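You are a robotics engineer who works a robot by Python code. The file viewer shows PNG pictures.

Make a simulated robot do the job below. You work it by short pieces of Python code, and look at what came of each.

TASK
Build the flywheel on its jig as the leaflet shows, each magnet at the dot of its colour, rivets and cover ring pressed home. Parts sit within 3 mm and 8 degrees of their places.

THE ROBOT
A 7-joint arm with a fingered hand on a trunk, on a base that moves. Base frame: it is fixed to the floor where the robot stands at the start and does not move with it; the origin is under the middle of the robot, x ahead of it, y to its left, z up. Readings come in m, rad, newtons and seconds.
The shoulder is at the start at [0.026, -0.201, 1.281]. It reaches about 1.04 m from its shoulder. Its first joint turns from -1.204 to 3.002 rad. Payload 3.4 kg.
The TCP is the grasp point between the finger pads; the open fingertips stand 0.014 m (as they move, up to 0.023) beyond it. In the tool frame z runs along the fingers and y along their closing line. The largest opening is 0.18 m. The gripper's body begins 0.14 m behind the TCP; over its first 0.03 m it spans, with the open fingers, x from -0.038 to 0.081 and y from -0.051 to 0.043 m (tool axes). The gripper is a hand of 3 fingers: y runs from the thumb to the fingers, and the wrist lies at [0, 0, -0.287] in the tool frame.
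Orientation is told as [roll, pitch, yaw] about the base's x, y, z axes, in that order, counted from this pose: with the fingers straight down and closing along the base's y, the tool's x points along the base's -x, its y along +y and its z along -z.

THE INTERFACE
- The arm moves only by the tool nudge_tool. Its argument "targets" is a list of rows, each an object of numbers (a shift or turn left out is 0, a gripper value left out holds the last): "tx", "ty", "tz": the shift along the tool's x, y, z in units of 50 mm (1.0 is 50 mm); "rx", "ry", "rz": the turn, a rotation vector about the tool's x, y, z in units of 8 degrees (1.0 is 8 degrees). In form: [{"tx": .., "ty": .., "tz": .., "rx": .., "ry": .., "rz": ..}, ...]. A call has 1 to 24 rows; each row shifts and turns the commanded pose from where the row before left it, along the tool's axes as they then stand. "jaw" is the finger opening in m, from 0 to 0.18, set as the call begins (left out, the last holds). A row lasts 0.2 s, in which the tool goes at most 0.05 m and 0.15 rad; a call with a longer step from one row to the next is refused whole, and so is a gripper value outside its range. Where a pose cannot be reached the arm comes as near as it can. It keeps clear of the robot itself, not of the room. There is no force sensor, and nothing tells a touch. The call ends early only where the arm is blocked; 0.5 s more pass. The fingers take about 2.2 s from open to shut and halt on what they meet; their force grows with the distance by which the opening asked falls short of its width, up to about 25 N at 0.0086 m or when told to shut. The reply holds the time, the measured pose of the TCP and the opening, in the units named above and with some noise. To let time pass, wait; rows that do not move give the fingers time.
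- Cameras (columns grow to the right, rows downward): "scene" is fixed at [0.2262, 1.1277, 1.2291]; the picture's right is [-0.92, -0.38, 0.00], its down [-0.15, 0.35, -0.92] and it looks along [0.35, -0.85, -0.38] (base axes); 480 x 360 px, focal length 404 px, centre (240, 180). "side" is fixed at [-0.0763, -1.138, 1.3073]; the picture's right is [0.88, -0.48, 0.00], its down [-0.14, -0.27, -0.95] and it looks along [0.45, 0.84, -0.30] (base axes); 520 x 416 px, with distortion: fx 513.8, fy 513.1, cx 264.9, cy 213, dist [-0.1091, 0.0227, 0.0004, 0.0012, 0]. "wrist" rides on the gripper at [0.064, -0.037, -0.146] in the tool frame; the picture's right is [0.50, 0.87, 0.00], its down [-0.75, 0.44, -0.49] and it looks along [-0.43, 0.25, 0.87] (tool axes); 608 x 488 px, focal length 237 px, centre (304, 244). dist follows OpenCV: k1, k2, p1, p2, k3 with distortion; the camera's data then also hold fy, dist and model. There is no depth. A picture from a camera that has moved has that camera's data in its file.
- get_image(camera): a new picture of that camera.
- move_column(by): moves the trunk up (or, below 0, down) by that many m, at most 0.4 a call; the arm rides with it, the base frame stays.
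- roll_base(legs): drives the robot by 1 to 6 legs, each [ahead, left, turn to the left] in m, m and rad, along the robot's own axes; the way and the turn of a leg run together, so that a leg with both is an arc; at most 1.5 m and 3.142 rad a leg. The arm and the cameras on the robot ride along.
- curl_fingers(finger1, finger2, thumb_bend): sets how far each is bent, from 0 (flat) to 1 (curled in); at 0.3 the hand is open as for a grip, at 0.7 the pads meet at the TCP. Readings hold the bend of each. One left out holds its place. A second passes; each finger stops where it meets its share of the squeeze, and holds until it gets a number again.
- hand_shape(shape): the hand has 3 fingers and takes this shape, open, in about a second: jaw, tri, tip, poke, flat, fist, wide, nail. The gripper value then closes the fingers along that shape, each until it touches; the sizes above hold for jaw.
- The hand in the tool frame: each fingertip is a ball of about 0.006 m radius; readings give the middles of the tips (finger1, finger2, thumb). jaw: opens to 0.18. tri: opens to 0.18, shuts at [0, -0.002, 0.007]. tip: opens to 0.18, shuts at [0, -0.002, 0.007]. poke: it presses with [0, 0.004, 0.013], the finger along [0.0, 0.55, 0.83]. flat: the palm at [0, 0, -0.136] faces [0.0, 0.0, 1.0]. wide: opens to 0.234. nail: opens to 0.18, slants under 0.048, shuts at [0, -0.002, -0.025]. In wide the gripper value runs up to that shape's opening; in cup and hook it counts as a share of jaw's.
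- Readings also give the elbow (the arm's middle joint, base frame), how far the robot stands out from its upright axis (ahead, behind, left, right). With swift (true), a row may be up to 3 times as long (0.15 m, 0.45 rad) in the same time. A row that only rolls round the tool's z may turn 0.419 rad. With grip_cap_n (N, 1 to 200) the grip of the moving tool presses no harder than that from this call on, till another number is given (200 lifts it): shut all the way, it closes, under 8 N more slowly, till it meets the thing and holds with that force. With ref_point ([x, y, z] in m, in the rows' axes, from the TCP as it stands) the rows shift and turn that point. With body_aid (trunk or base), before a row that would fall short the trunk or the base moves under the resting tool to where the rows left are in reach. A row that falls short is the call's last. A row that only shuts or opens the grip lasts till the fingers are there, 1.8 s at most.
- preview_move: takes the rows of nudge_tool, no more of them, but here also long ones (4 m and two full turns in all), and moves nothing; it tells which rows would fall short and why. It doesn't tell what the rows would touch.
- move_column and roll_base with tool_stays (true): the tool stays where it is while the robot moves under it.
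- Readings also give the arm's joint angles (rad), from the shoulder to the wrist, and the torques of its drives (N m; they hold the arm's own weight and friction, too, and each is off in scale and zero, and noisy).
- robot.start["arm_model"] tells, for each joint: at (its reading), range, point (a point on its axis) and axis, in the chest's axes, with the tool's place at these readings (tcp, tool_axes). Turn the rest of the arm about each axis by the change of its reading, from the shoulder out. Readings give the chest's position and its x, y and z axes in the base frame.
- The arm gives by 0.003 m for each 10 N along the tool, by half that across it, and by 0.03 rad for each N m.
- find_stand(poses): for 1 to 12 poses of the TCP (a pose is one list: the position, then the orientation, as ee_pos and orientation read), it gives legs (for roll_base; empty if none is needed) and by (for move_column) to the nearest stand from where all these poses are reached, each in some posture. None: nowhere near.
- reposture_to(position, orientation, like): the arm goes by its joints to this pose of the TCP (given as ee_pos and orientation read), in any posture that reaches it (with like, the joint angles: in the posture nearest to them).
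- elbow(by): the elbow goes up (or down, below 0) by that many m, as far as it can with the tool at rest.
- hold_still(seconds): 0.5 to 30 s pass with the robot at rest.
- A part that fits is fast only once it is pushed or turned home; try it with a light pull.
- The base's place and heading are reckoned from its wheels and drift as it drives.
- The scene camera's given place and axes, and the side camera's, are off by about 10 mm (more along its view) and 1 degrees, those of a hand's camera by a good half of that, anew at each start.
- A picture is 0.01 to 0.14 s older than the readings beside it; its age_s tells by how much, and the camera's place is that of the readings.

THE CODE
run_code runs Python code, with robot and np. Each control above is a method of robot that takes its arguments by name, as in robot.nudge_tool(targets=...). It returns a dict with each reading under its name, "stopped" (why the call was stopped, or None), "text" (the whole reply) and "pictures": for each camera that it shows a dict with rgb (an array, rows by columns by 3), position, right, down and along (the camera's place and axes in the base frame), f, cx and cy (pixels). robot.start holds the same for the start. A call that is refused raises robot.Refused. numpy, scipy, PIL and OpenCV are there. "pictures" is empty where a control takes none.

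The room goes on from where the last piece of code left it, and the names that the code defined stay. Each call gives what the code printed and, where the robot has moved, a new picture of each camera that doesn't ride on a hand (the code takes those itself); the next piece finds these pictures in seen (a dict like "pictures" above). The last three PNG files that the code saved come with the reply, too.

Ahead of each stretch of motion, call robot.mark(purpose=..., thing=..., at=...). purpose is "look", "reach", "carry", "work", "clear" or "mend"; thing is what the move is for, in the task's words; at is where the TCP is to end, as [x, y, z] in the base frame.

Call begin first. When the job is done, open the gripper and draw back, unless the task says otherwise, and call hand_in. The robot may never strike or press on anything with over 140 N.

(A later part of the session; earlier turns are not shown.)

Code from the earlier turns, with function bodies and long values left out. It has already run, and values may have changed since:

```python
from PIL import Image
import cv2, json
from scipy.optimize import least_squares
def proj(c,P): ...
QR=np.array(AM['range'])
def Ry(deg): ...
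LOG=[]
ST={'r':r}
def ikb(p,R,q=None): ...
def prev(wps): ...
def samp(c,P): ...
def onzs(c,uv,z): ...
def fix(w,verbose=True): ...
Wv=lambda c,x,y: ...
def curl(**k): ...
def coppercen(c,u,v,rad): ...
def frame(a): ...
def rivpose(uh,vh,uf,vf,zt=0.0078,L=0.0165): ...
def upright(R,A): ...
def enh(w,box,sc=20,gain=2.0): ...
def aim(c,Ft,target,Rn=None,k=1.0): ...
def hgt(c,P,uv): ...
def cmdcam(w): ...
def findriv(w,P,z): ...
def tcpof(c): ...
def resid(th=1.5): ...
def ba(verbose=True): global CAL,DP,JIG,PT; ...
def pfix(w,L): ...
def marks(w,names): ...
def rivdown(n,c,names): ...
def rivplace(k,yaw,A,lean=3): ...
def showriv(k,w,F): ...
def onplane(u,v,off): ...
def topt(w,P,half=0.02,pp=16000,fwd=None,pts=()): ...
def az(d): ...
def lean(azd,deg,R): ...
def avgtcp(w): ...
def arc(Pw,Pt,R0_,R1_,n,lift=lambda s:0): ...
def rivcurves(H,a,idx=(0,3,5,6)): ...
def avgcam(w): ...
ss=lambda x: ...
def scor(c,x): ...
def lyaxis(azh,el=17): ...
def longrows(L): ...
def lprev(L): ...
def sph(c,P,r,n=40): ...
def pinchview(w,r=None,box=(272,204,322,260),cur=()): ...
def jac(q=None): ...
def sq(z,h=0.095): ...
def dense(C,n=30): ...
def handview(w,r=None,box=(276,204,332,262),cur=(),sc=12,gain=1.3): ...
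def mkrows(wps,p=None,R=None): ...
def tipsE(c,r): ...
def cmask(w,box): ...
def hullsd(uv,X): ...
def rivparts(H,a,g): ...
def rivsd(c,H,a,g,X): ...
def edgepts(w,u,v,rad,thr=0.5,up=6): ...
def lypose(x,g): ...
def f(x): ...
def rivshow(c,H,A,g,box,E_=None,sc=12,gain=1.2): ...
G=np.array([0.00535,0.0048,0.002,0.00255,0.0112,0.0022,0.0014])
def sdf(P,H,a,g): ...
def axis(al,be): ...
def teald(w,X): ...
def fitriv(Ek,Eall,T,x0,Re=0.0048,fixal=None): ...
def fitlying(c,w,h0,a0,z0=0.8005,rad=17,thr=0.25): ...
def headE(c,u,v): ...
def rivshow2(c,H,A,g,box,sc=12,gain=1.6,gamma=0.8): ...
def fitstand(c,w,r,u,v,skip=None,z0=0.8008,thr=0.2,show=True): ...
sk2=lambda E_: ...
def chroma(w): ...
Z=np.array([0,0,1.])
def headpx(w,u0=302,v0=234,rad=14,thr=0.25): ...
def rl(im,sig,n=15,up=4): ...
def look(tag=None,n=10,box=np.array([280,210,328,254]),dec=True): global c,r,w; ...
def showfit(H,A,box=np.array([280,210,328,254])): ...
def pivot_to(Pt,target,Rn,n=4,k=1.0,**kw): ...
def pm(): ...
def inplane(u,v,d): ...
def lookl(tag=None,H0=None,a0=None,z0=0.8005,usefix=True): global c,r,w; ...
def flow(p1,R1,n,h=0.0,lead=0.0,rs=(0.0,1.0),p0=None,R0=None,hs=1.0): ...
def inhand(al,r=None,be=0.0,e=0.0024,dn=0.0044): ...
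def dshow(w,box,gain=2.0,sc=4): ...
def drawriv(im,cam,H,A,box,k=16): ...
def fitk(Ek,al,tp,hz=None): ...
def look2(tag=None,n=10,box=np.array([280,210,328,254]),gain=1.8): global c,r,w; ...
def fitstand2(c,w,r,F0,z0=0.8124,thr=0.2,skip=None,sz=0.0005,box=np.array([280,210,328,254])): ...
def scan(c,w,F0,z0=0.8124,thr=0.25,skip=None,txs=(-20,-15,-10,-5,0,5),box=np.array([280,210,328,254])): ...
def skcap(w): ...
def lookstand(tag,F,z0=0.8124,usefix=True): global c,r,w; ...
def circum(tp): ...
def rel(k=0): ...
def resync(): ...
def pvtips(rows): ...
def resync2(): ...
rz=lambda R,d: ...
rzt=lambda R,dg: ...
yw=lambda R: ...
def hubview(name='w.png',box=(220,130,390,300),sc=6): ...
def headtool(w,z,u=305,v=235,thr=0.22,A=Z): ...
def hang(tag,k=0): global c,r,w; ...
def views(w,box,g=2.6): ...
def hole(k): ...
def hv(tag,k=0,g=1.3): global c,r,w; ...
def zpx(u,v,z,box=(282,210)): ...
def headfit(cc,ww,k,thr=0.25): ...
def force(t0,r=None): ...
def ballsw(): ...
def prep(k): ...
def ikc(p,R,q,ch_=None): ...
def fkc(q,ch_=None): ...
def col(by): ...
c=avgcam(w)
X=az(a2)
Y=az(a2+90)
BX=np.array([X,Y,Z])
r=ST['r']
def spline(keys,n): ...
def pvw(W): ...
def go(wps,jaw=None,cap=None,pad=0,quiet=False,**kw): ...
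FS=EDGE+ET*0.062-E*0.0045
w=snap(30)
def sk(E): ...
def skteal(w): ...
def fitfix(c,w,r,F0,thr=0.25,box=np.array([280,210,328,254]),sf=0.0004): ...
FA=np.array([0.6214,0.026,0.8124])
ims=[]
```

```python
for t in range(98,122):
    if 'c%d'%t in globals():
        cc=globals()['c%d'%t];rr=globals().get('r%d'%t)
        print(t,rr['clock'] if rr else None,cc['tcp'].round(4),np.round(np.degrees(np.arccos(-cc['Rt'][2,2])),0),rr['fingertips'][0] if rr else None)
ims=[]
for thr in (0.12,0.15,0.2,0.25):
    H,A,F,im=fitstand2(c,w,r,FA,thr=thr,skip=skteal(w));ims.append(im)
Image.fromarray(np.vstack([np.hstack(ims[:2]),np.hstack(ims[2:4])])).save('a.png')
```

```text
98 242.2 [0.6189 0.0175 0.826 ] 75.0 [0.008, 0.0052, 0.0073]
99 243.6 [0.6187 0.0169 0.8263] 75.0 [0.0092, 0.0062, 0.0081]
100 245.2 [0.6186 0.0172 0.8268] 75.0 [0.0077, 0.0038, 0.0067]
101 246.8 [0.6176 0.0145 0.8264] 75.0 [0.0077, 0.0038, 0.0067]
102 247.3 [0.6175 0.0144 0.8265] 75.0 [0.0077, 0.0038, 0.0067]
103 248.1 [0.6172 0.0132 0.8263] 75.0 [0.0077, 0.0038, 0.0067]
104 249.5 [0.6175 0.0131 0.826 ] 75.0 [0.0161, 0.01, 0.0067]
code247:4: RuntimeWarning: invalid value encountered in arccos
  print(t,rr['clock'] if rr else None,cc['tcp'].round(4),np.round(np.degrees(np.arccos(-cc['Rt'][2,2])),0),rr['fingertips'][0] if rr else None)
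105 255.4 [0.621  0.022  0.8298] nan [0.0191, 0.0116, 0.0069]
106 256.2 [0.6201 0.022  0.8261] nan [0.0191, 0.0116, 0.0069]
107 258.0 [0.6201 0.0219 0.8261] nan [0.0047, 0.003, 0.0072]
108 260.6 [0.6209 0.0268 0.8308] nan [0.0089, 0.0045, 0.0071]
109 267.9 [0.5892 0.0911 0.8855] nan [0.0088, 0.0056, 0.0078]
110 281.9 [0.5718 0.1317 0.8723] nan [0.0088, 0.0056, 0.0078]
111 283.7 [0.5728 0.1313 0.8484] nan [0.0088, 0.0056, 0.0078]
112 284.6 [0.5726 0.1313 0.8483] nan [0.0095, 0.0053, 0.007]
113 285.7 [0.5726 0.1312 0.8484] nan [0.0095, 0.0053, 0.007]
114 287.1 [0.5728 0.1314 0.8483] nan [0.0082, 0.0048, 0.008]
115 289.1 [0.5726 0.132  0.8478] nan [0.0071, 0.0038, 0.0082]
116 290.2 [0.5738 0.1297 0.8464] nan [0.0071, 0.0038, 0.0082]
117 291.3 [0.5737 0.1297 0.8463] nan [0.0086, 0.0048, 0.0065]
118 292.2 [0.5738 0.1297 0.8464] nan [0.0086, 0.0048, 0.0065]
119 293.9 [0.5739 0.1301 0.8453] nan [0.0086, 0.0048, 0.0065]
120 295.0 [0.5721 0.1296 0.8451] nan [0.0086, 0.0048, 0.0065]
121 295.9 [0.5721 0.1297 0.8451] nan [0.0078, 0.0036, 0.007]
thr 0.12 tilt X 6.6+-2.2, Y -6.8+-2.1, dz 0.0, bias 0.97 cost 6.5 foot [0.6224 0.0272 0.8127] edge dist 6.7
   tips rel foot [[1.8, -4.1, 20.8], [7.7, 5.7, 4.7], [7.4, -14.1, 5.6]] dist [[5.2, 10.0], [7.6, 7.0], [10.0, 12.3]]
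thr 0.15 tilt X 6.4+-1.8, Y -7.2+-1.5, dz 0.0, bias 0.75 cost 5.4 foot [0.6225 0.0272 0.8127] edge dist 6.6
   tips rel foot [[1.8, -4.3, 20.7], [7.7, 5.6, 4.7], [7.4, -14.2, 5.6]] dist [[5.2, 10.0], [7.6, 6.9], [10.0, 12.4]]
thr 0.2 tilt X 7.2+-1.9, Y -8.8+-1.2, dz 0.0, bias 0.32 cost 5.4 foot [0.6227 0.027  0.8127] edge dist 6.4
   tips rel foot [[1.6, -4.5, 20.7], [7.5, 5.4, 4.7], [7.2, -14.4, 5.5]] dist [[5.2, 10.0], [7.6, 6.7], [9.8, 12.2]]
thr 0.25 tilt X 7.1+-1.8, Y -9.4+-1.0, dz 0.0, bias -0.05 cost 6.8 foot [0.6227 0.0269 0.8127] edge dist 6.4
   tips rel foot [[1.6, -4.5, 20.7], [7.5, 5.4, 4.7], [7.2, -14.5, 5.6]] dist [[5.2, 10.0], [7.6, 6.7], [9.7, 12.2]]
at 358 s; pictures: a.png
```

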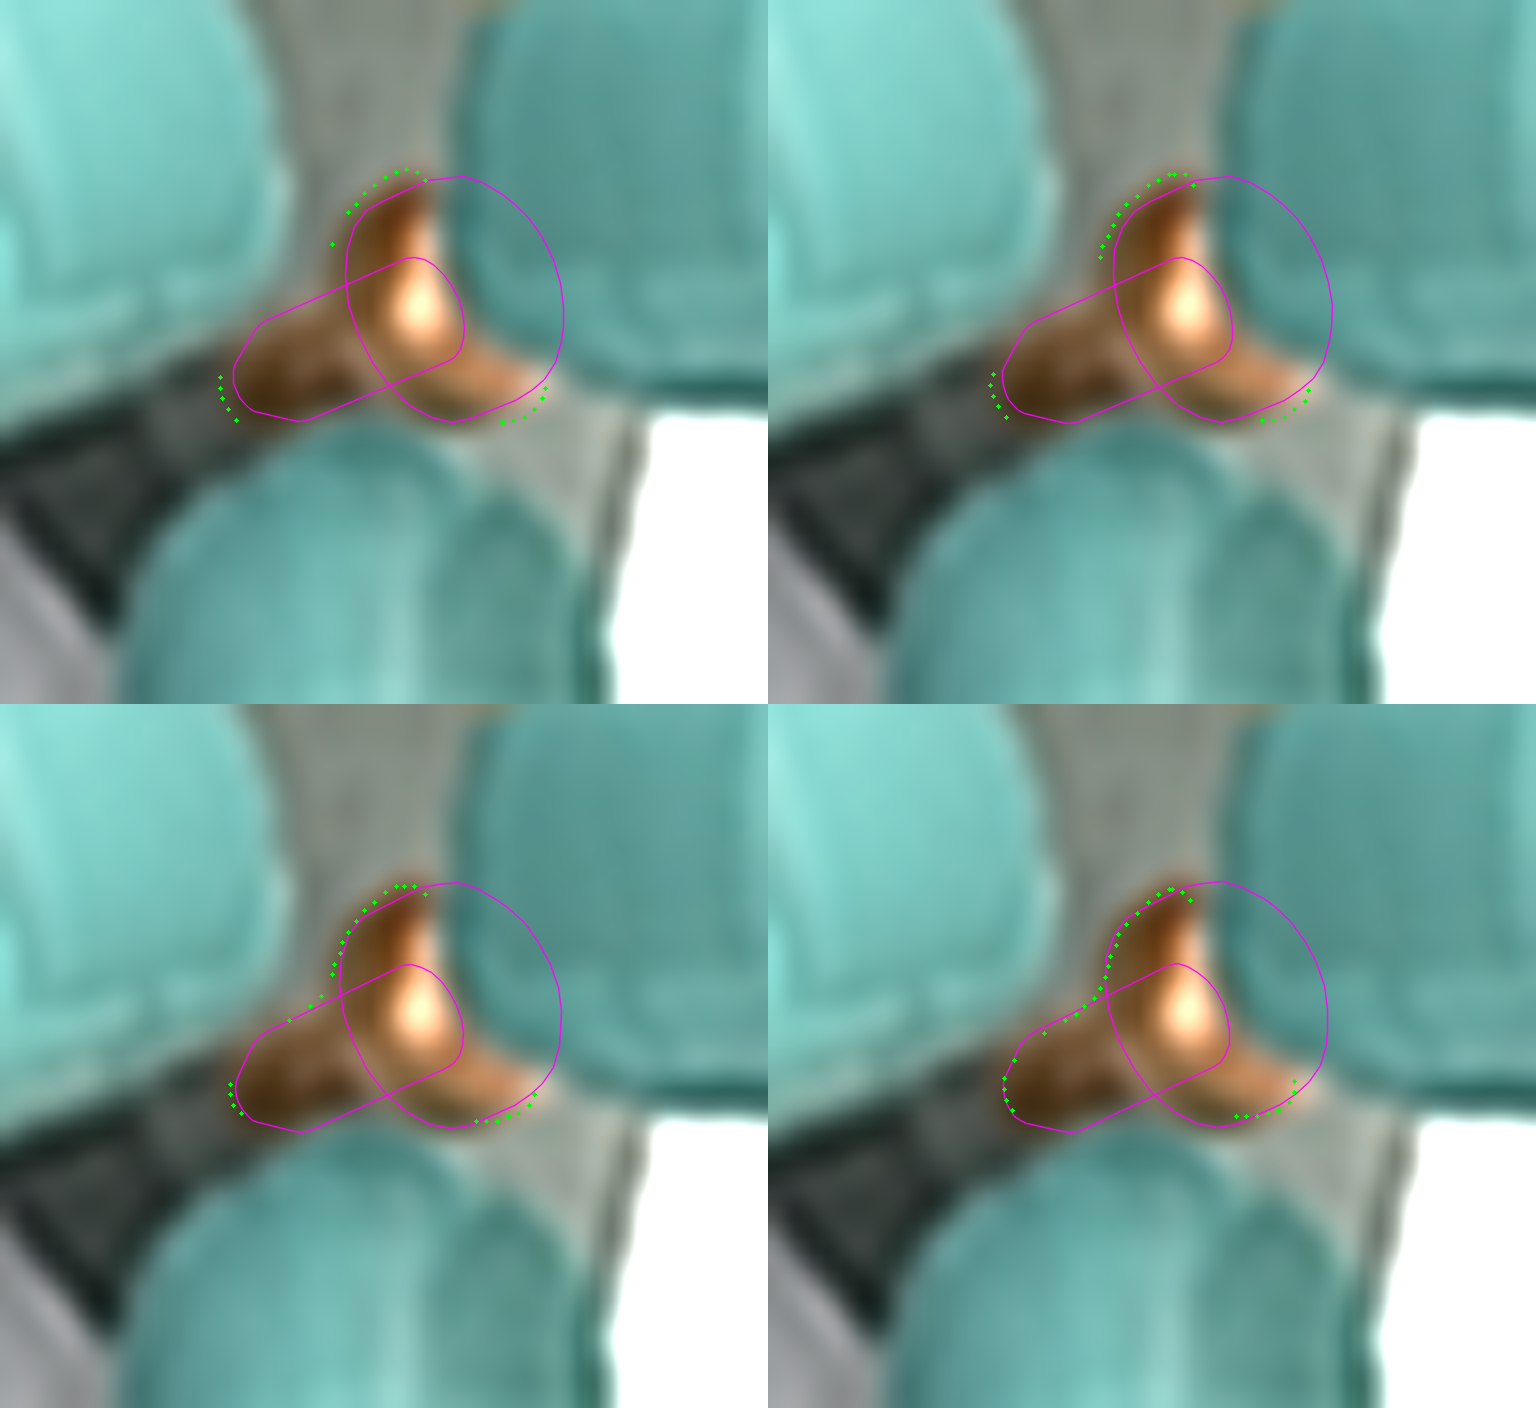

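```python
ims=[]
for t in (103,104):
    ww,cc,rr=[globals()[k+str(t)] for k in 'wcr']
    for thr in (0.15,0.2):
        H,A,F,im=fitstand2(cc,ww,rr,np.array([0.620,0.0225,0.8124]),thr=thr,skip=skteal(ww))
    ims.append(im)
Image.fromarray(np.hstack(ims)).save('b.png')
dp=-X*0.0017+Y*0.0020
robot.mark(purpose='work',thing='rivet',at=list(ST['p']+dp))
go([(ST['p']+dp*0.5,None),(ST['p']+dp,None)])
look2('145')
ims=[]
for thr in (0.15,0.2,0.25):
    H,A,F,im=fitstand2(c,w,r,FA,thr=thr,skip=skteal(w));ims.append(im)
Image.fromarray(np.hstack([dshow(w,np.array([280,210,328,254]),1.8),ims[1]])).save('a.png')
```

```text
thr 0.15 tilt X -1.2+-1.9, Y 3.4+-1.8, dz 0.1, bias 0.56 cost 6.8 foot [0.62   0.0223 0.8126] edge dist 1.9
   tips rel foot [[0.5, -2.7, 20.3], [5.5, 9.2, 4.9], [4.2, -11.6, 5.7]] dist [[4.1, 9.0], [7.8, 7.9], [9.6, 10.1]]
thr 0.2 tilt X 0.3+-1.7, Y 1.6+-1.4, dz 0.1, bias 0.14 cost 6.7 foot [0.6203 0.0223 0.8125] edge dist 1.9
   tips rel foot [[0.6, -3.0, 20.3], [5.5, 8.9, 5.0], [4.3, -11.9, 5.8]] dist [[4.2, 9.1], [7.8, 7.8], [9.4, 10.2]]
thr 0.15 tilt X -5.9+-2.0, Y 3.8+-1.7, dz 0.1, bias 1.00 cost 10.3 foot [0.6206 0.0227 0.8127] edge dist 2.3
   tips rel foot [[-1.6, -1.8, 29.8], [6.1, 8.9, 4.4], [4.8, -11.9, 5.2]] dist [[13.6, 18.5], [8.8, 8.3], [10.8, 10.8]]
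thr 0.2 tilt X -3.3+-1.8, Y 2.4+-1.5, dz 0.3, bias 0.56 cost 13.7 foot [0.6208 0.0228 0.8128] edge dist 2.4
   tips rel foot [[-1.5, -1.9, 29.7], [6.2, 8.8, 4.4], [5.0, -12.0, 5.2]] dist [[13.7, 18.5], [8.7, 8.2], [10.5, 10.7]]
t 358.9 pos [0.6186 0.0142 0.8262] err mm [-0.8 -1.4  0.9] rot err deg [ 0.27 -0.02  0.06] w 0.0039 q [ 0.84  1.58 -2.42  1.45  0.74  1.36  1.11] stopped None
tcp [0.6187 0.0159 0.8261] meas [0.6186, 0.0142, 0.8262] tips rel FS [[-1.2, -2.5, 21.2], [3.8, 6.3, 6.3], [5.9, -12.7, 6.9]] foot [ 0.8 -2.1  1.4] tq [0.91, 13.72, 1.48, 0.05, 0.3, -0.63, -0.03] [[0.009, 0.005, 0.0077], [-0.009, 0.0048, 0.0075], [0.0005, -0.0117, 0.0053]]
thr 0.15 tilt X 4.4+-1.8, Y -1.6+-2.3, dz 0.0, bias 0.78 cost 4.3 foot [0.6222 0.0272 0.8126] edge dist 6.7
   tips rel foot [[1.1, -2.9, 21.0], [6.1, 5.9, 6.1], [8.2, -13.1, 6.8]] dist [[5.1, 9.9], [5.6, 5.7], [10.2, 12.4]]
thr 0.2 tilt X 2.9+-2.3, Y -5.7+-1.1, dz 0.0, bias 0.42 cost 5.1 foot [0.6231 0.0269 0.8126] edge dist 6.3
   tips rel foot [[0.8, -3.8, 21.0], [5.7, 5.0, 6.1], [7.8, -14.0, 6.7]] dist [[5.3, 10.1], [5.9, 5.3], [10.2, 12.7]]
thr 0.25 tilt X 3.3+-2.0, Y -6.1+-1.0, dz 0.0, bias 0.03 cost 9.4 foot [0.6231 0.0269 0.8126] edge dist 6.4
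   tips rel foot [[0.9, -3.8, 21.0], [5.8, 5.0, 6.1], [7.9, -14.0, 6.7]] dist [[5.3, 10.1], [5.9, 5.3], [10.2, 12.6]]
at 359 s; pictures: scene, side, b.png, a.png
```

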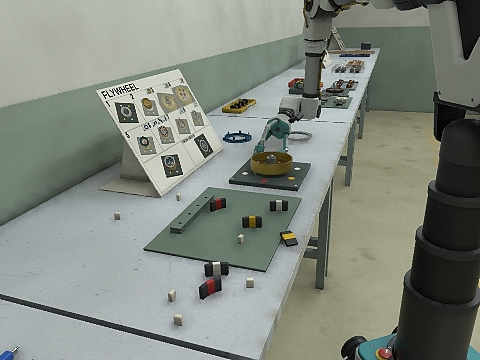

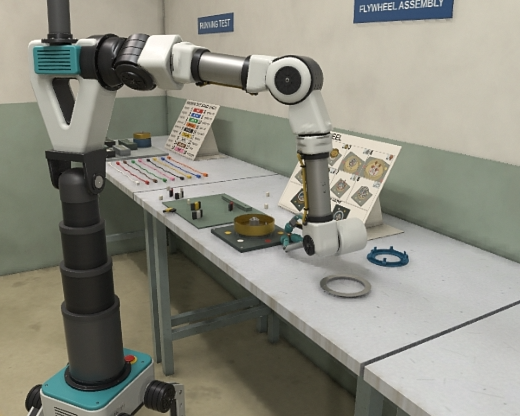

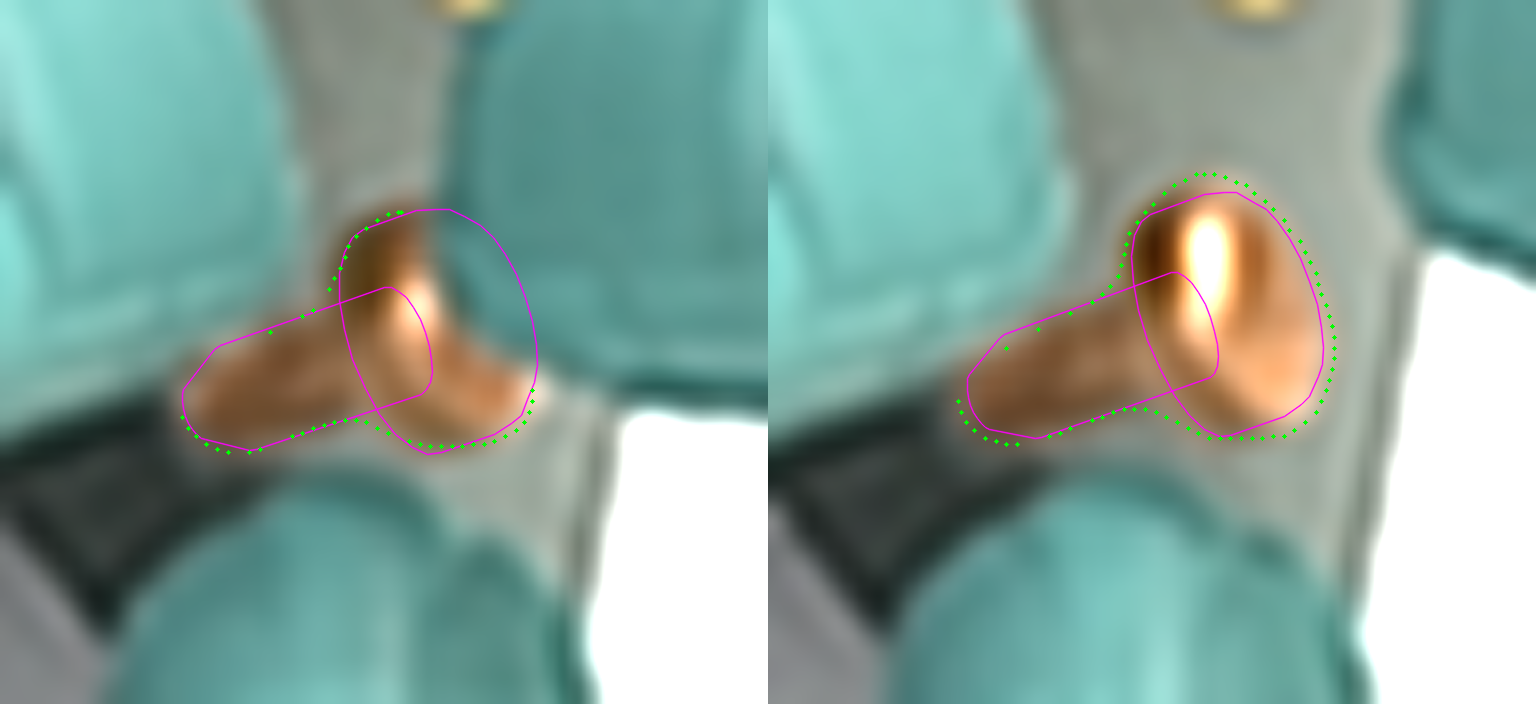

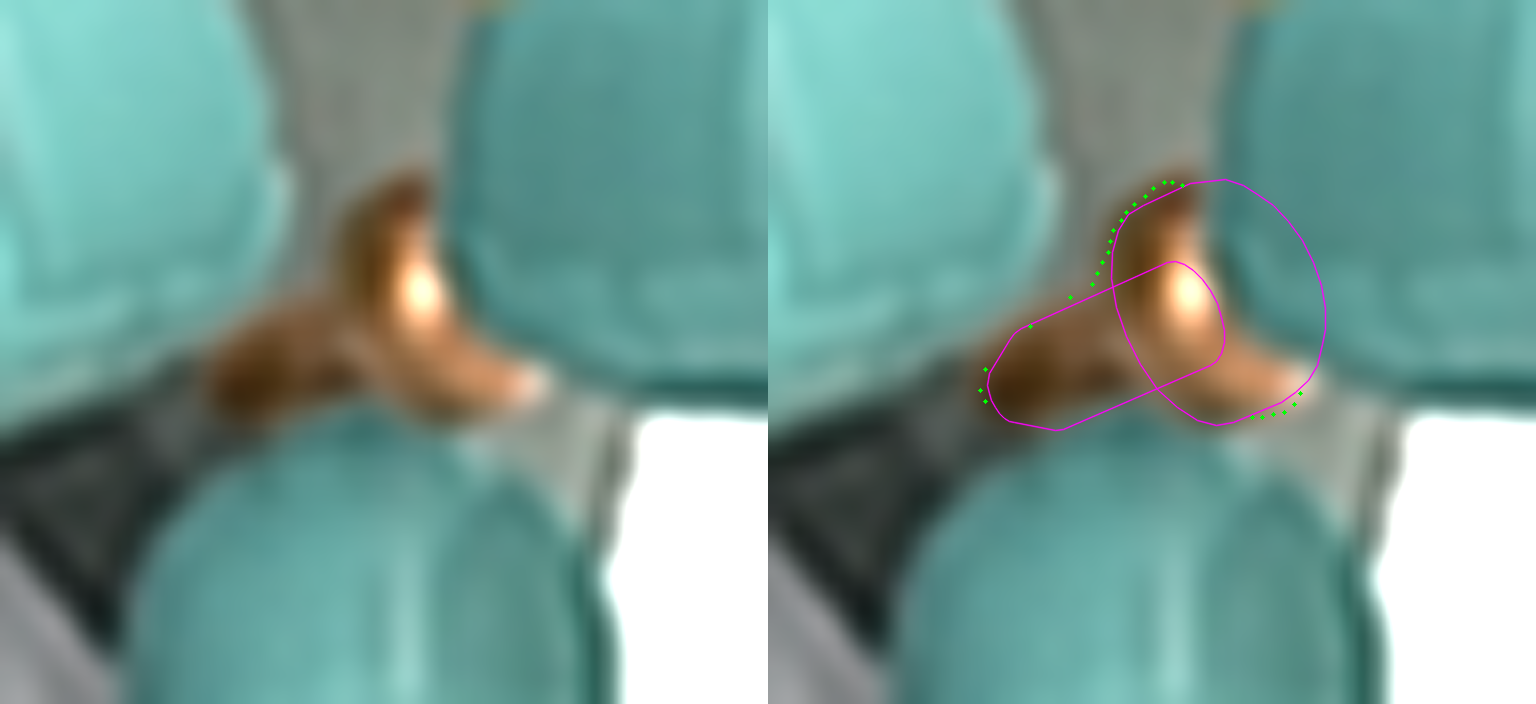

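```python
dp=-X*0.0007+Y*0.0015
robot.mark(purpose='work',thing='rivet',at=list(ST['p']+dp))
go([(ST['p']+dp*0.5,None),(ST['p']+dp,None)])
look2('146')
ims=[]
for thr in (0.15,0.2,0.25):
    H,A,F,im=fitstand2(c,w,r,FA,thr=thr,skip=skteal(w));ims.append(im)
Image.fromarray(np.hstack([dshow(w,np.array([280,210,328,254]),1.8),ims[1]])).save('a.png')
```

```text
t 359.9 pos [0.6199 0.0156 0.8263] err mm [-1.1 -0.6  1. ] rot err deg [ 0.27 -0.02  0.06] w 0.0039 q [ 0.85  1.58 -2.42  1.45  0.74  1.36  1.12] stopped None
tcp [0.6202 0.0171 0.826 ] meas [0.6199, 0.0156, 0.8263] tips rel FS [[-2.5, -1.1, 21.0], [2.5, 7.7, 6.1], [4.4, -10.0, 6.8]] foot [-0.4 -0.6  1.2] tq [0.73, 13.19, 1.79, -0.33, 0.35, -0.64, -0.08] [[0.009, 0.005, 0.0077], [-0.009, 0.0048, 0.0075], [-0.0001, -0.0105, 0.0055]]
thr 0.15 tilt X -0.9+-2.2, Y 4.3+-2.9, dz 0.0, bias 0.83 cost 5.5 foot [0.6215 0.0262 0.8125] edge dist 5.8
   tips rel foot [[-1.2, -0.8, 20.9], [3.7, 8.1, 6.0], [5.6, -9.6, 6.7]] dist [[4.8, 9.6], [5.6, 6.0], [8.2, 9.1]]
thr 0.2 tilt X 2.2+-1.6, Y -1.5+-2.2, dz 0.1, bias 0.36 cost 12.5 foot [0.6229 0.0271 0.8126] edge dist 6.5
   tips rel foot [[-0.3, -2.2, 20.9], [4.7, 6.7, 6.0], [6.5, -11.0, 6.6]] dist [[4.9, 9.7], [5.9, 5.6], [8.2, 10.0]]
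thr 0.25 tilt X 0.1+-2.3, Y 4.9+-2.2, dz 0.0, bias -0.03 cost 13.0 foot [0.6212 0.0262 0.8126] edge dist 5.7
   tips rel foot [[-1.3, -0.5, 20.9], [3.7, 8.4, 6.0], [5.5, -9.3, 6.6]] dist [[4.8, 9.6], [5.6, 6.1], [8.0, 8.8]]
at 360 s; pictures: scene, side, a.png
```

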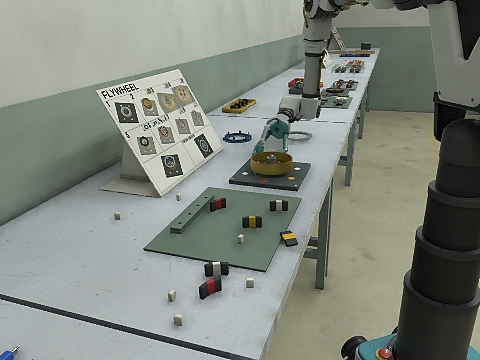

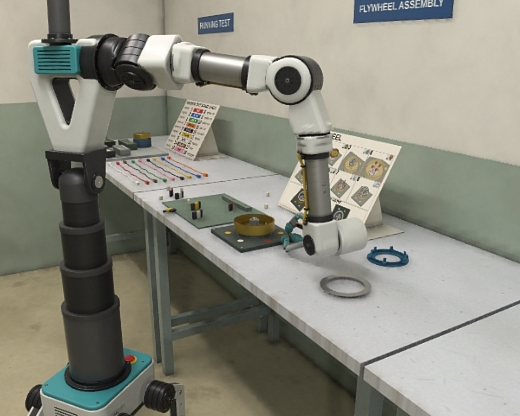

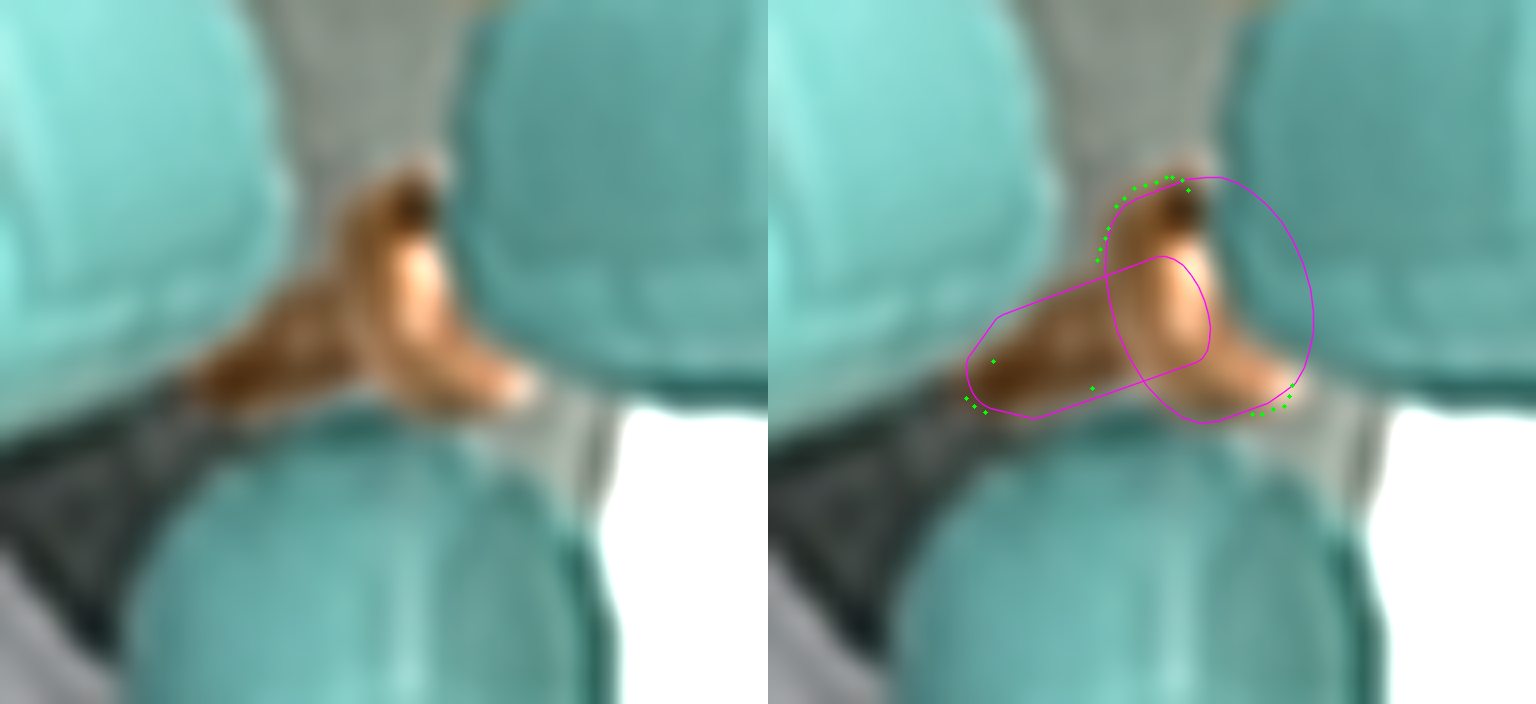

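```python
robot.mark(purpose='clear',thing='rivet',at=list(ST['p']))
curl(finger1=0.645)
look2('147')
ims=[]
for thr in (0.15,0.2,0.25):
    H,A,F,im=fitstand2(c,w,r,FA,thr=thr,skip=skteal(w));ims.append(im)
Image.fromarray(np.hstack([dshow(w,np.array([280,210,328,254]),1.8),ims[1]])).save('a.png')
```

```text
t 360.8 pos [0.6201 0.0158 0.8263] err mm [-0.9 -0.4  1. ] rot err deg [ 0.27 -0.02 -0.05] w 0.0064 q [ 0.85  1.58 -2.42  1.45  0.74  1.36  1.12] stopped None
tips [[0.0118, 0.0068, 0.0061], [-0.009, 0.0048, 0.0075], [-0.0001, -0.0105, 0.0055]] [0.67, 0.68, 0.67]
tcp [0.6205 0.0173 0.8259] meas [0.6201, 0.0158, 0.8263] tips rel FS [[-2.2, -0.7, 24.6], [2.2, 8.0, 6.1], [4.1, -9.7, 6.7]] foot [-0.7 -0.4  1.1] tq [0.12, 13.6, 1.11, -0.46, 0.26, -0.48, -0.07] [[0.0118, 0.0068, 0.0061], [-0.009, 0.0048, 0.0075], [-0.0001, -0.0105, 0.0055]]
thr 0.15 tilt X -10.3+-4.1, Y 10.8+-2.7, dz 0.0, bias 1.07 cost 6.0 foot [0.6201 0.0253 0.8128] edge dist 4.9
   tips rel foot [[-2.0, 0.9, 24.2], [2.4, 9.6, 5.7], [4.3, -8.1, 6.3]] dist [[7.9, 12.9], [5.8, 6.6], [8.9, 7.9]]
thr 0.2 tilt X -5.3+-3.5, Y 5.8+-2.7, dz 0.0, bias 0.73 cost 7.0 foot [0.6209 0.0257 0.8126] edge dist 5.2
   tips rel foot [[-1.6, 0.2, 24.4], [2.9, 8.8, 5.9], [4.7, -8.9, 6.5]] dist [[8.3, 13.1], [6.0, 6.4], [8.2, 8.3]]
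thr 0.25 tilt X -45.5+-4.4, Y 32.3+-3.5, dz 0.1, bias 0.58 cost 21.5 foot [0.6198 0.0245 0.8136] edge dist 4.1
   tips rel foot [[-2.8, 1.2, 23.4], [1.6, 9.9, 4.9], [3.5, -7.8, 5.6]] dist [[11.0, 14.8], [6.5, 6.8], [13.9, 7.7]]
at 361 s; pictures: scene, side, a.png
```

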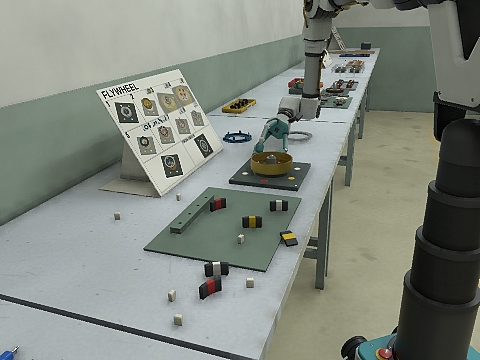

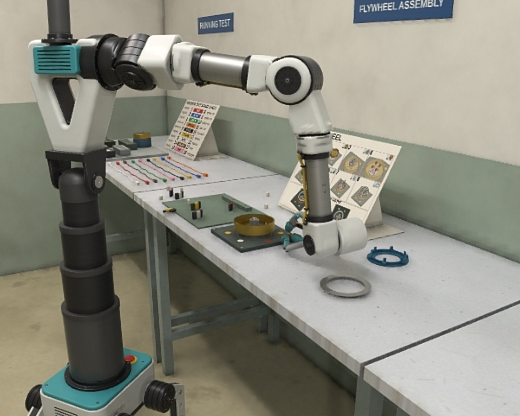

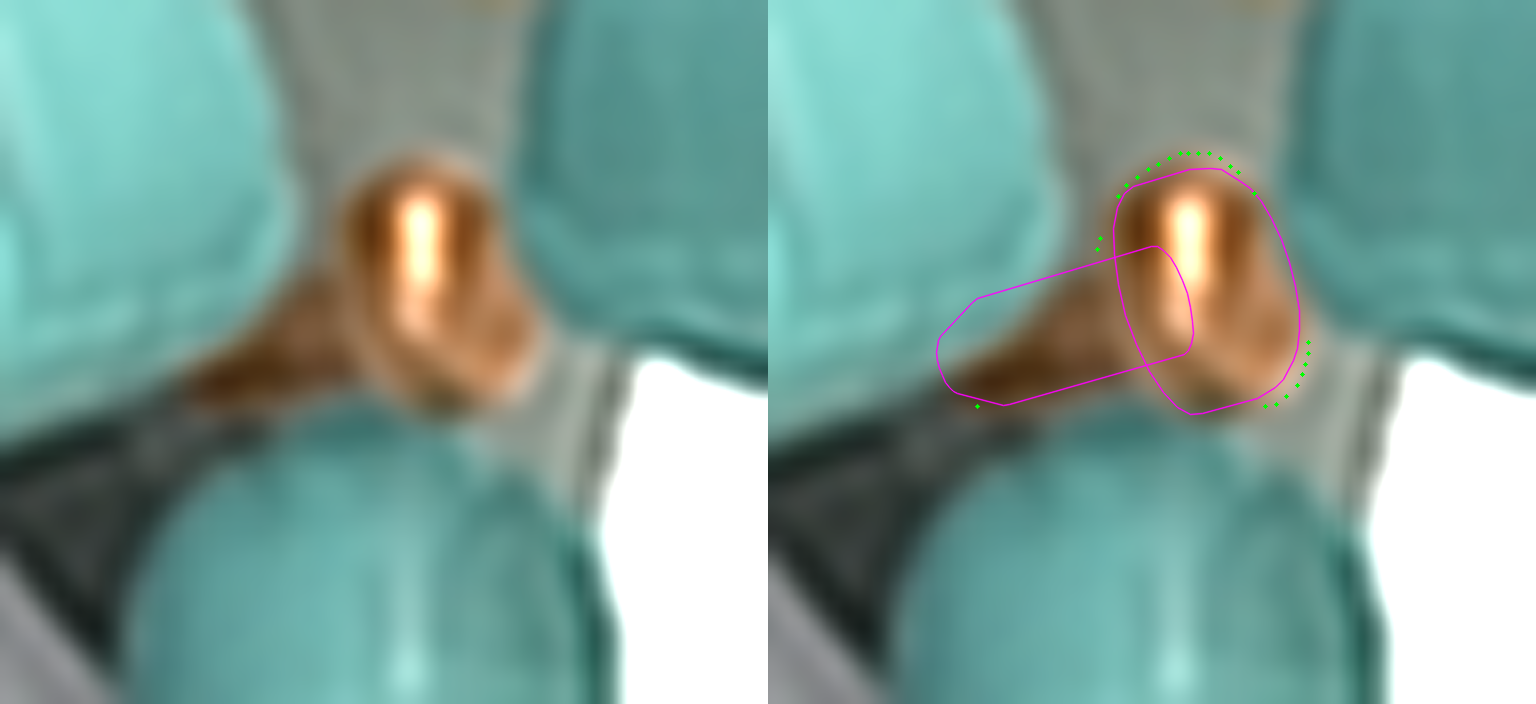

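```python
FA=np.array([0.6218,0.0263,0.8124])
p1=ST['p']+X*0.004+Y*0.0007;p2=ST['p']+X*0.013+Y*0.001;p3=p2+X*0.004+Z*0.024
for yaw in (227,257,287,197):
    W=[(p1,ST['R']),(p2,ST['R']),(p3,ST['R'])]+flow(FA+Z*0.035,Ry(yaw),16,h=0.018,p0=p3)
    rows,poses=mkrows(W);print(yaw,len(rows),robot.preview_move(targets=rows[:24])['text'][:700]);print()
print(QR)
print([ (l['clock'],np.round(l['joint angles'],2).tolist()) for l in LOG if 249<l['clock']<285])
```

```text
227 23 every row is in reach
fingertips at the last pose, as now bent (base frame): [[0.635, 0.03, 0.841], [0.62, 0.017, 0.84], [0.614, 0.034, 0.841]]

257 19 every row is in reach
fingertips at the last pose, as now bent (base frame): [[0.631, 0.036, 0.841], [0.625, 0.017, 0.84], [0.611, 0.029, 0.841]]

287 19 every row is in reach
fingertips at the last pose, as now bent (base frame): [[0.625, 0.039, 0.841], [0.629, 0.019, 0.84], [0.611, 0.023, 0.841]]

197 27 every row is in reach
fingertips at the last pose, as now bent (base frame): [[0.635, 0.023, 0.852], [0.616, 0.017, 0.849], [0.618, 0.035, 0.851]]

[[-1.1519  2.9671]
 [-0.4014  2.5656]
 [-2.5656  2.5656]
 [ 0.0349  2.5133]
 [-2.8623  2.8623]
 [-2.0071  2.0071]
 [-3.002   3.002 ]]
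[(249.5, [-0.03, 1.42, -1.57, 1.25, 0.75, 1.44, 1.13]), (251.1, [-0.05, 1.51, -1.57, 1.34, 0.75, 1.42, 1.12]), (255.4, [0.51, 1.76, -1.38, 2.23, 1.09, -0.8, 1.61]), (256.2, [0.5, 1.76, -1.38, 2.22, 1.08, -0.8, 1.61]), (258.0, [0.5, 1.76, -1.38, 2.22, 1.08, -0.8, 1.61]), (259.2, [0.51, 1.76, -1.37, 2.24, 1.09, -0.81, 1.61]), (260.6, [0.51, 1.76, -1.37, 2.23, 1.09, -0.81, 1.61]), (267.3, [1.99, 1.85, -2.46, 2.44, 1.12, -1.36, 3.03]), (267.9, [2.14, 1.9, -2.58, 2.44, 1.1, -1.42, 3.03]), (274.6, [-0.34, 2.06, -0.57, 2.45, 1.07, -0.62, -2.99]), (278.7, [-0.79, 2.52, -0.48, 2.15, -0.91, 0.04, -3.02]), (281.9, [-0.76, 2.42, -0.5, 2.37, 0.37, -0.25, -1.34]), (283.7, [-0.84, 2.37, -0.45, 2.33, 0.35, -0.28, -1.34]), (284.6, [-0.84, 2.37, -0.45, 2.33, 0.35, -0.28, -1.34])]
at 361 s; pictures: scene, side
```

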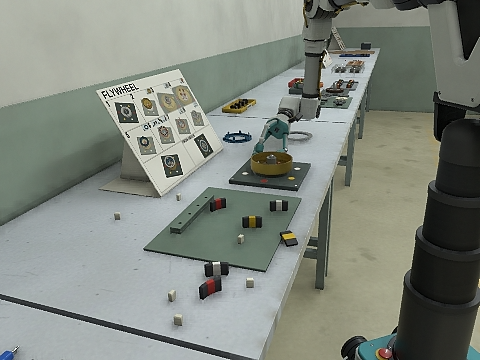

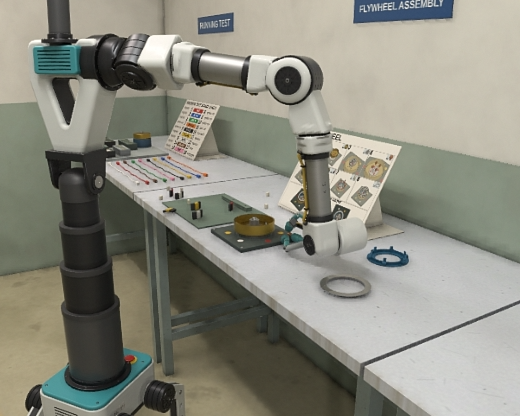

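```python
def simq(W,q=None):
    q=np.array(ST['r']['joint angles']) if q is None else q;_,poses=mkrows(W);out=[]
    for p,R in poses:
        res=ikb(p,R,q);q=res[0] if isinstance(res,tuple) else res;out.append(q)
    return np.array(out)
y0=296
for (a,d) in [(266,36),(230,40),(210,40),(190,35),(300,40),(330,40)]:
    W=[(p1,ST['R']),(p2,ST['R']),(p3,ST['R'])]+spline([(0,p3,296,266,72),(0.5,(p3+FA+Z*0.035)/2+Z*0.02,262,a,d),(1,FA+Z*0.035,227,0,0)],18)
    Q=simq(W);print(a,d,len(Q),'min|j6| %.2f'%np.abs(Q[:,5]).min(),'max step %.2f'%np.abs(np.diff(Q,axis=0)).max(),Q[-1].round(2))
```

```text
266 36 21 min|j6| 0.08 max step 0.53 [ 0.45  1.88 -1.2   2.31  1.26 -0.84  2.06]
230 40 21 min|j6| 0.12 max step 0.24 [-0.81  2.57 -0.56  2.27  2.31  0.12  1.52]
210 40 21 min|j6| 0.12 max step 0.29 [-0.81  2.57 -0.56  2.27  2.31  0.12  1.52]
190 35 25 min|j6| 0.12 max step 0.30 [-0.81  2.57 -0.56  2.27  2.31  0.12  1.52]
300 40 21 min|j6| 0.25 max step 0.85 [ 0.27  1.92 -1.06  2.31  1.26 -0.77  2.08]
330 40 28 min|j6| 0.13 max step 0.91 [ 0.17  1.94 -1.    2.31  1.26 -0.73  2.1 ]
at 361 s; pictures: none, as the robot has not moved
```

```python
def test(W,tail):
    P=[(w_[0],w_[1]) for w_ in W]+tail
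    return robot.preview_move(targets=longrows(P))['text'].split('fingertips')[0].strip()[:160].replace('\n',' | ')
tail=[(FA+Z*0.014,Ry(227)),(FA+Z*0.07,Ry(227)),(hole(1)+Z*0.05,Ry(227)),(hole(1),Ry(227)),(hole(1)+Z*0.05,Ry(160)),(hole(1)+Z*0.05,Ry(90))]
for (a,d,h) in [(266,36,.02),(230,40,.02),(210,40,.02),(190,35,.02),(300,40,.02),(330,40,.02),(230,40,.06),(210,40,.06),(180,30,.06),(300,40,.06),(330,40,.06)]:
    W=[(p2,ST['R']),(p3,ST['R'])]+spline([(0,p3,296,266,72),(0.5,(p3+FA+Z*0.035)/2+Z*h,262,a,d),(1,FA+Z*0.035,227,0,0)],15)
    print(a,d,h,test(W,tail))
```

```text
266 36 0.02 would fall short: row 20, 22, 23 (row 20: joint 4, 7 at its end (1 is at the shoulder); short by 0.024 m and 0.0 rad; another posture of the arm reaches the las
230 40 0.02 would fall short: row 20, 22, 23 (row 20: joint 4 at its end (1 is at the shoulder); short by 0.053 m and 0.0 rad; another posture of the arm reaches the last p
210 40 0.02 would fall short: row 20, 22, 23 (row 20: joint 4 at its end (1 is at the shoulder); short by 0.055 m and 0.0 rad; another posture of the arm reaches the last p
190 35 0.02 would fall short: row 20, 21, 22, 23 (row 20: joint 4 at its end (1 is at the shoulder); short by 0.054 m and 0.0 rad; another posture of the arm reaches the la
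300 40 0.02 would fall short: row 20, 22, 23 (row 20: joint 4, 7 at its end (1 is at the shoulder); short by 0.023 m and 0.0 rad; another posture of the arm reaches the las
330 40 0.02 would fall short: row 20, 22, 23 (row 20: joint 4, 7 at its end (1 is at the shoulder); short by 0.023 m and 0.0 rad; another posture of the arm reaches the las
230 40 0.06 would fall short: row 20, 22, 23 (row 20: joint 4 at its end (1 is at the shoulder); short by 0.053 m and 0.0 rad; another posture of the arm reaches the last p
210 40 0.06 would fall short: row 20, 22, 23 (row 20: joint 4 at its end (1 is at the shoulder); short by 0.055 m and 0.0 rad; another posture of the arm reaches the last p
180 30 0.06 would fall short: row 20, 22, 23 (row 20: joint 4, 7 at its end (1 is at the shoulder); short by 0.023 m and 0.0 rad; another posture of the arm reaches the las
300 40 0.06 would fall short: row 20, 22, 23 (row 20: joint 4, 7 at its end (1 is at the shoulder); short by 0.023 m and 0.0 rad; another posture of the arm reaches the las
330 40 0.06 would fall short: row 20, 22, 23 (row 20: joint 4, 7 at its end (1 is at the shoulder); short by 0.023 m and 0.0 rad; another posture of the arm reaches the las
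at 361 s; pictures: scene, side
```

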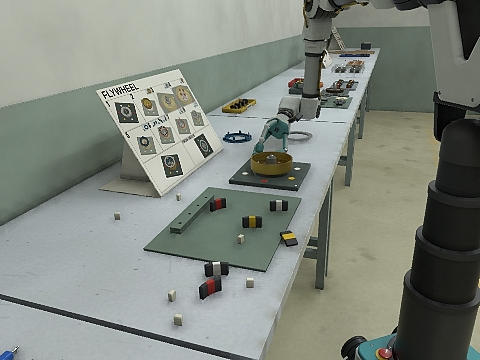

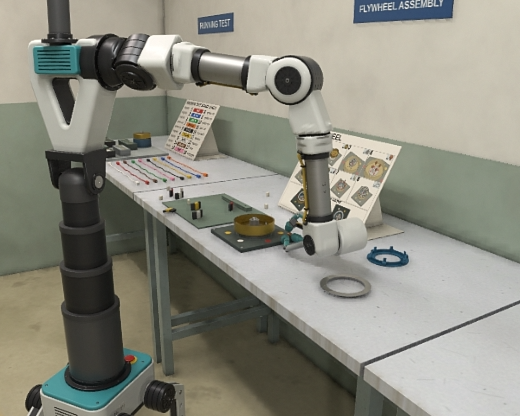

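```python
def mk(keys,n=16):
    return [(p2,ST['R'])]+spline([(0,p3,296,266,72)]+keys+[(1,FA+Z*0.035,227,0,0)],n)
pm_=FA+X*0.02+Z*0.065
for keys in ([(0.35,pm_,280,310,55),(0.7,pm_-X*0.012,250,350,35)],
             [(0.35,pm_,280,320,60),(0.7,pm_-X*0.012,250,10,35)],
             [(0.35,pm_,280,300,55),(0.7,pm_-X*0.012,250,340,25)],
             [(0.35,pm_,296,320,55),(0.7,pm_-X*0.012,260,20,30)],
             [(0.35,pm_,280,330,55),(0.7,pm_-X*0.012,250,30,35)]):
    W=mk(keys);Q=simq(W);print([k[2:] for k in keys],test(W,tail));print('   ',len(Q),Q[:,4].round(1),Q[:,5].round(1),Q[-1].round(2))
```

```text
[(280, 310, 55), (250, 350, 35)] would fall short: row 20, 22, 23 (row 20: joint 4, 7 at its end (1 is at the shoulder); short by 0.022 m and 0.0 rad; another posture of the arm reaches the las
    29 [ 0.7  0.6  0.6  0.5  0.4  0.3  0.2  0.1  0.  -0.1 -0.2 -0.2 -0.3 -0.   0.1  0.1  0.2  0.2  0.2  0.2  0.3  0.4  0.4  0.5  0.5  0.6  0.8  1.   1.3] [ 1.4  1.4  1.4  1.4  1.4  1.4  1.4  1.4  1.5  1.5  1.5  1.5  1.4  1.4  1.3  1.2  1.2  1.1  1.1  1.1  1.1  0.9  0.8  0.7  0.6  0.5  0.4  0.2 -0.7] [ 0.16  1.94 -0.99  2.31  1.26 -0.72  2.1 ]
[(280, 320, 60), (250, 10, 35)] would fall short: row 9, 10, 11, 12, 13, 14, 15, 16, 17, 18, 19, 20, 21, 22, 23 (row 9: joint 3, 7 at its end (1 is at the shoulder); short by 0.003 m and 0.175
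    29 [ 0.7  0.7  0.6  0.5  0.4  0.3  0.2  0.  -0.1 -0.2 -0.3 -0.4 -0.4 -0.5 -0.6 -0.8 -0.9 -1.  -1.1 -1.2 -1.2 -1.3 -1.4 -1.4 -1.4 -1.4  0.3  1.1  1.3] [ 1.4  1.4  1.4  1.4  1.4  1.4  1.5  1.5  1.6  1.7  1.7  1.7  1.7  1.7  1.7  1.7  1.7  1.6  1.7  1.7  1.7  1.6  1.5  1.5  1.4  1.3  0.4  0.2 -0.7] [ 0.16  1.94 -0.99  2.31  1.26 -0.72  2.1 ]
[(280, 300, 55), (250, 340, 25)] would fall short: row 20, 22, 23 (row 20: joint 4, 7 at its end (1 is at the shoulder); short by 0.023 m and 0.0 rad; another posture of the arm reaches the las
    25 [0.7 0.7 0.6 0.5 0.4 0.3 0.3 0.2 0.1 0.1 0.1 0.1 0.1 0.2 0.2 0.3 0.3 0.3 0.4 0.4 0.5 0.6 0.8 1.2 1.3] [ 1.4  1.4  1.4  1.4  1.4  1.4  1.4  1.4  1.4  1.4  1.4  1.3  1.2  1.2  1.1  1.   1.   0.9  0.9  0.8  0.7  0.5  0.3  0.1 -0.7] [ 0.18  1.94 -1.    2.31  1.26 -0.73  2.1 ]
[(296, 320, 55), (260, 20, 30)] would fall short: row 12, 13, 14, 15, 20, 22, 23 (row 12: joint 2, 7 at its end (1 is at the shoulder); short by 0.004 m and 0.122 rad; another posture of the a
    32 [ 0.7  0.6  0.5  0.4  0.3  0.2  0.1 -0.1 -0.2 -0.3 -0.4 -0.5 -0.6 -0.7 -0.8 -0.9 -1.  -1.1 -1.1 -1.2 -1.3 -1.4 -1.4 -1.4 -1.4 -1.5 -1.5 -1.5 -1.5 -1.4  1.3
  1.3] [ 1.4  1.4  1.4  1.4  1.4  1.4  1.5  1.5  1.6  1.6  1.6  1.6  1.6  1.6  1.6  1.6  1.6  1.6  1.6  1.6  1.6  1.6  1.6  1.6  1.6  1.5  1.5  1.4  1.3  1.1  0.1
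 -0.7] [ 0.18  1.94 -1.    2.31  1.26 -0.73  2.1 ]
[(280, 330, 55), (250, 30, 35)] would fall short: row 9, 10, 11, 12, 13, 14, 15, 16, 17, 18, 19, 20, 21, 22, 23 (row 9: joint 3, 7 at its end (1 is at the shoulder); short by 0.004 m and 0.314
    32 [ 0.7  0.7  0.6  0.5  0.4  0.2  0.1 -0.1 -0.2 -0.4 -0.5 -0.6 -0.6 -0.7 -0.8 -0.9 -1.  -1.  -1.1 -1.2 -1.3 -1.4 -1.4 -1.5 -1.5 -1.5 -1.6 -1.6 -1.6 -1.6 -1.6
 -1.7] [1.4 1.4 1.4 1.4 1.4 1.4 1.4 1.5 1.6 1.6 1.7 1.7 1.7 1.7 1.7 1.7 1.7 1.7 1.7 1.7 1.7 1.7 1.7 1.7 1.7 1.6 1.6 1.5 1.4 1.3 1.2 1. ] [ 1.11  1.82 -1.64  1.93 -1.66  1.03  3.  ]
at 361 s; pictures: scene, side
```

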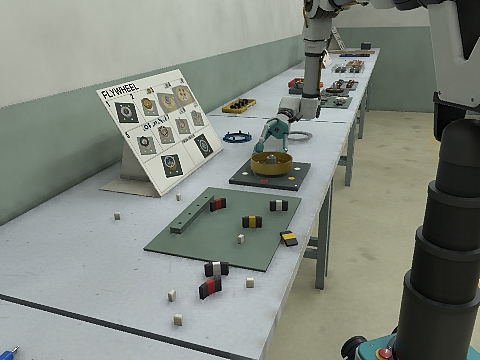

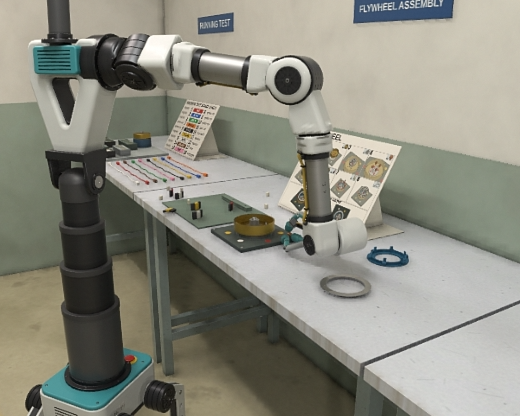

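```python
def mk(keys,n=16):
    return spline([(0,p3,296,266,72)]+keys+[(1,FA+Z*0.04,587,0,0)],n)
def leafd(P):
    # distance of points to the leaflet (a slab through its bottom and top edges)
    a=np.array([0.775,0.80]);b=np.array([0.93,1.05]);P=np.atleast_2d(P);t=np.clip(((P[:,[0,2]]-a)@(b-a))/((b-a)@(b-a)),0,1)
    d=np.linalg.norm(P[:,[0,2]]-(a+t[:,None]*(b-a)),axis=1);dy=np.maximum(np.maximum(-0.08-P[:,1],P[:,1]-0.351),0);return np.hypot(d,dy)
BODY=np.array([[0.064,-0.037,-0.146],[0.075,-0.043,-0.17],[0,0,-0.14],[0,0,-0.2],[0,0,-0.287]])
def room(W):
    _,poses=mkrows(W);P=np.array([[p+R@b for b in BODY] for p,R in poses]);return 'leaf %.3f low %.3f'%(leafd(P.reshape(-1,3)).min(),P[:,:,2].min())
pa=np.array([0.60,-0.012,0.885]);pb=np.array([0.605,0.008,0.885])
for keys in ([(0.35,pa,370,310,55),(0.7,pb,480,355,35)],
             [(0.35,pa,370,315,55),(0.7,pb,480,10,30)],
             [(0.35,pa,370,305,50),(0.7,pb,480,355,25)],
             [(0.35,pa,390,305,50),(0.7,pb,500,350,25)],
             [(0.35,pa,390,300,45),(0.7,pb,500,340,18)],
             [(0.35,pa,390,266,45),(0.7,pb,500,266,18)]):
    W=[(p2,ST['R']),(p3,ST['R'])]+mk(keys,15);Q=simq(W);print([k[2:] for k in keys],room(W),test(W,tail));print('   ',len(Q),Q[::3,4].round(1),Q[::3,5].round(1),Q[-1].round(2))
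```

```text
[(370, 310, 55), (480, 355, 35)] leaf 0.099 low 0.869 every row is in reach
    45 [ 0.7  0.6  0.3  0.  -0.2 -0.4 -0.5 -0.7 -0.9 -0.9 -1.  -1.  -1.  -1.2 -1.3] [1.4 1.4 1.4 1.5 1.5 1.4 1.4 1.4 1.4 1.4 1.4 1.3 1.2 1.  0.9] [ 0.2   1.9  -0.96  1.94 -1.48  0.76 -1.57]
[(370, 315, 55), (480, 10, 30)] leaf 0.119 low 0.869 every row is in reach
    45 [ 0.7  0.5  0.2 -0.1 -0.3 -0.5 -0.7 -0.9 -1.  -1.1 -1.1 -1.1 -1.2 -1.3 -1.4] [1.4 1.4 1.4 1.5 1.5 1.4 1.4 1.4 1.4 1.3 1.3 1.2 1.1 1.  0.9] [ 0.2   1.91 -0.96  1.94 -1.48  0.76 -1.57]
[(370, 305, 50), (480, 355, 25)] leaf 0.130 low 0.869 every row is in reach
    44 [ 0.7  0.6  0.4  0.1 -0.1 -0.3 -0.5 -0.7 -0.9 -1.  -1.  -1.1 -1.2 -1.3 -1.4] [1.4 1.4 1.4 1.3 1.3 1.2 1.2 1.1 1.2 1.2 1.2 1.1 1.  0.9 0.8] [ 0.21  1.9  -0.97  1.94 -1.48  0.77 -1.57]
[(390, 305, 50), (500, 350, 25)] leaf 0.125 low 0.869 every row is in reach
    44 [ 0.7  0.7  0.5  0.2  0.  -0.1 -0.3 -0.5 -0.7 -0.8 -0.9 -1.  -1.1 -1.2 -1.4] [1.4 1.4 1.4 1.3 1.3 1.3 1.2 1.2 1.1 1.1 1.2 1.1 1.  0.9 0.8] [ 0.21  1.9  -0.97  1.94 -1.48  0.77 -1.57]
[(390, 300, 45), (500, 340, 18)] leaf 0.149 low 0.869 every row is in reach
    45 [ 0.7  0.7  0.5  0.3  0.2 -0.  -0.2 -0.4 -0.6 -0.8 -0.9 -1.1 -1.2 -1.3 -1.4] [1.4 1.4 1.3 1.2 1.2 1.1 1.  1.  1.  1.  1.  1.  0.9 0.9 0.8] [ 0.22  1.9  -0.97  1.94 -1.48  0.77 -1.57]
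[(390, 266, 45), (500, 266, 18)] leaf 0.184 low 0.869 every row is in reach
    47 [ 0.7  0.8  0.8  0.8  0.8  0.7  0.7  0.6  0.4  0.1 -0.3 -0.7 -1.  -1.2 -1.3 -1.5] [1.4 1.4 1.3 1.2 1.1 0.9 0.8 0.6 0.5 0.4 0.4 0.4 0.5 0.6 0.7 0.8] [ 0.23  1.9  -0.98  1.94 -1.49  0.78 -1.56]
at 361 s; pictures: scene, side
```

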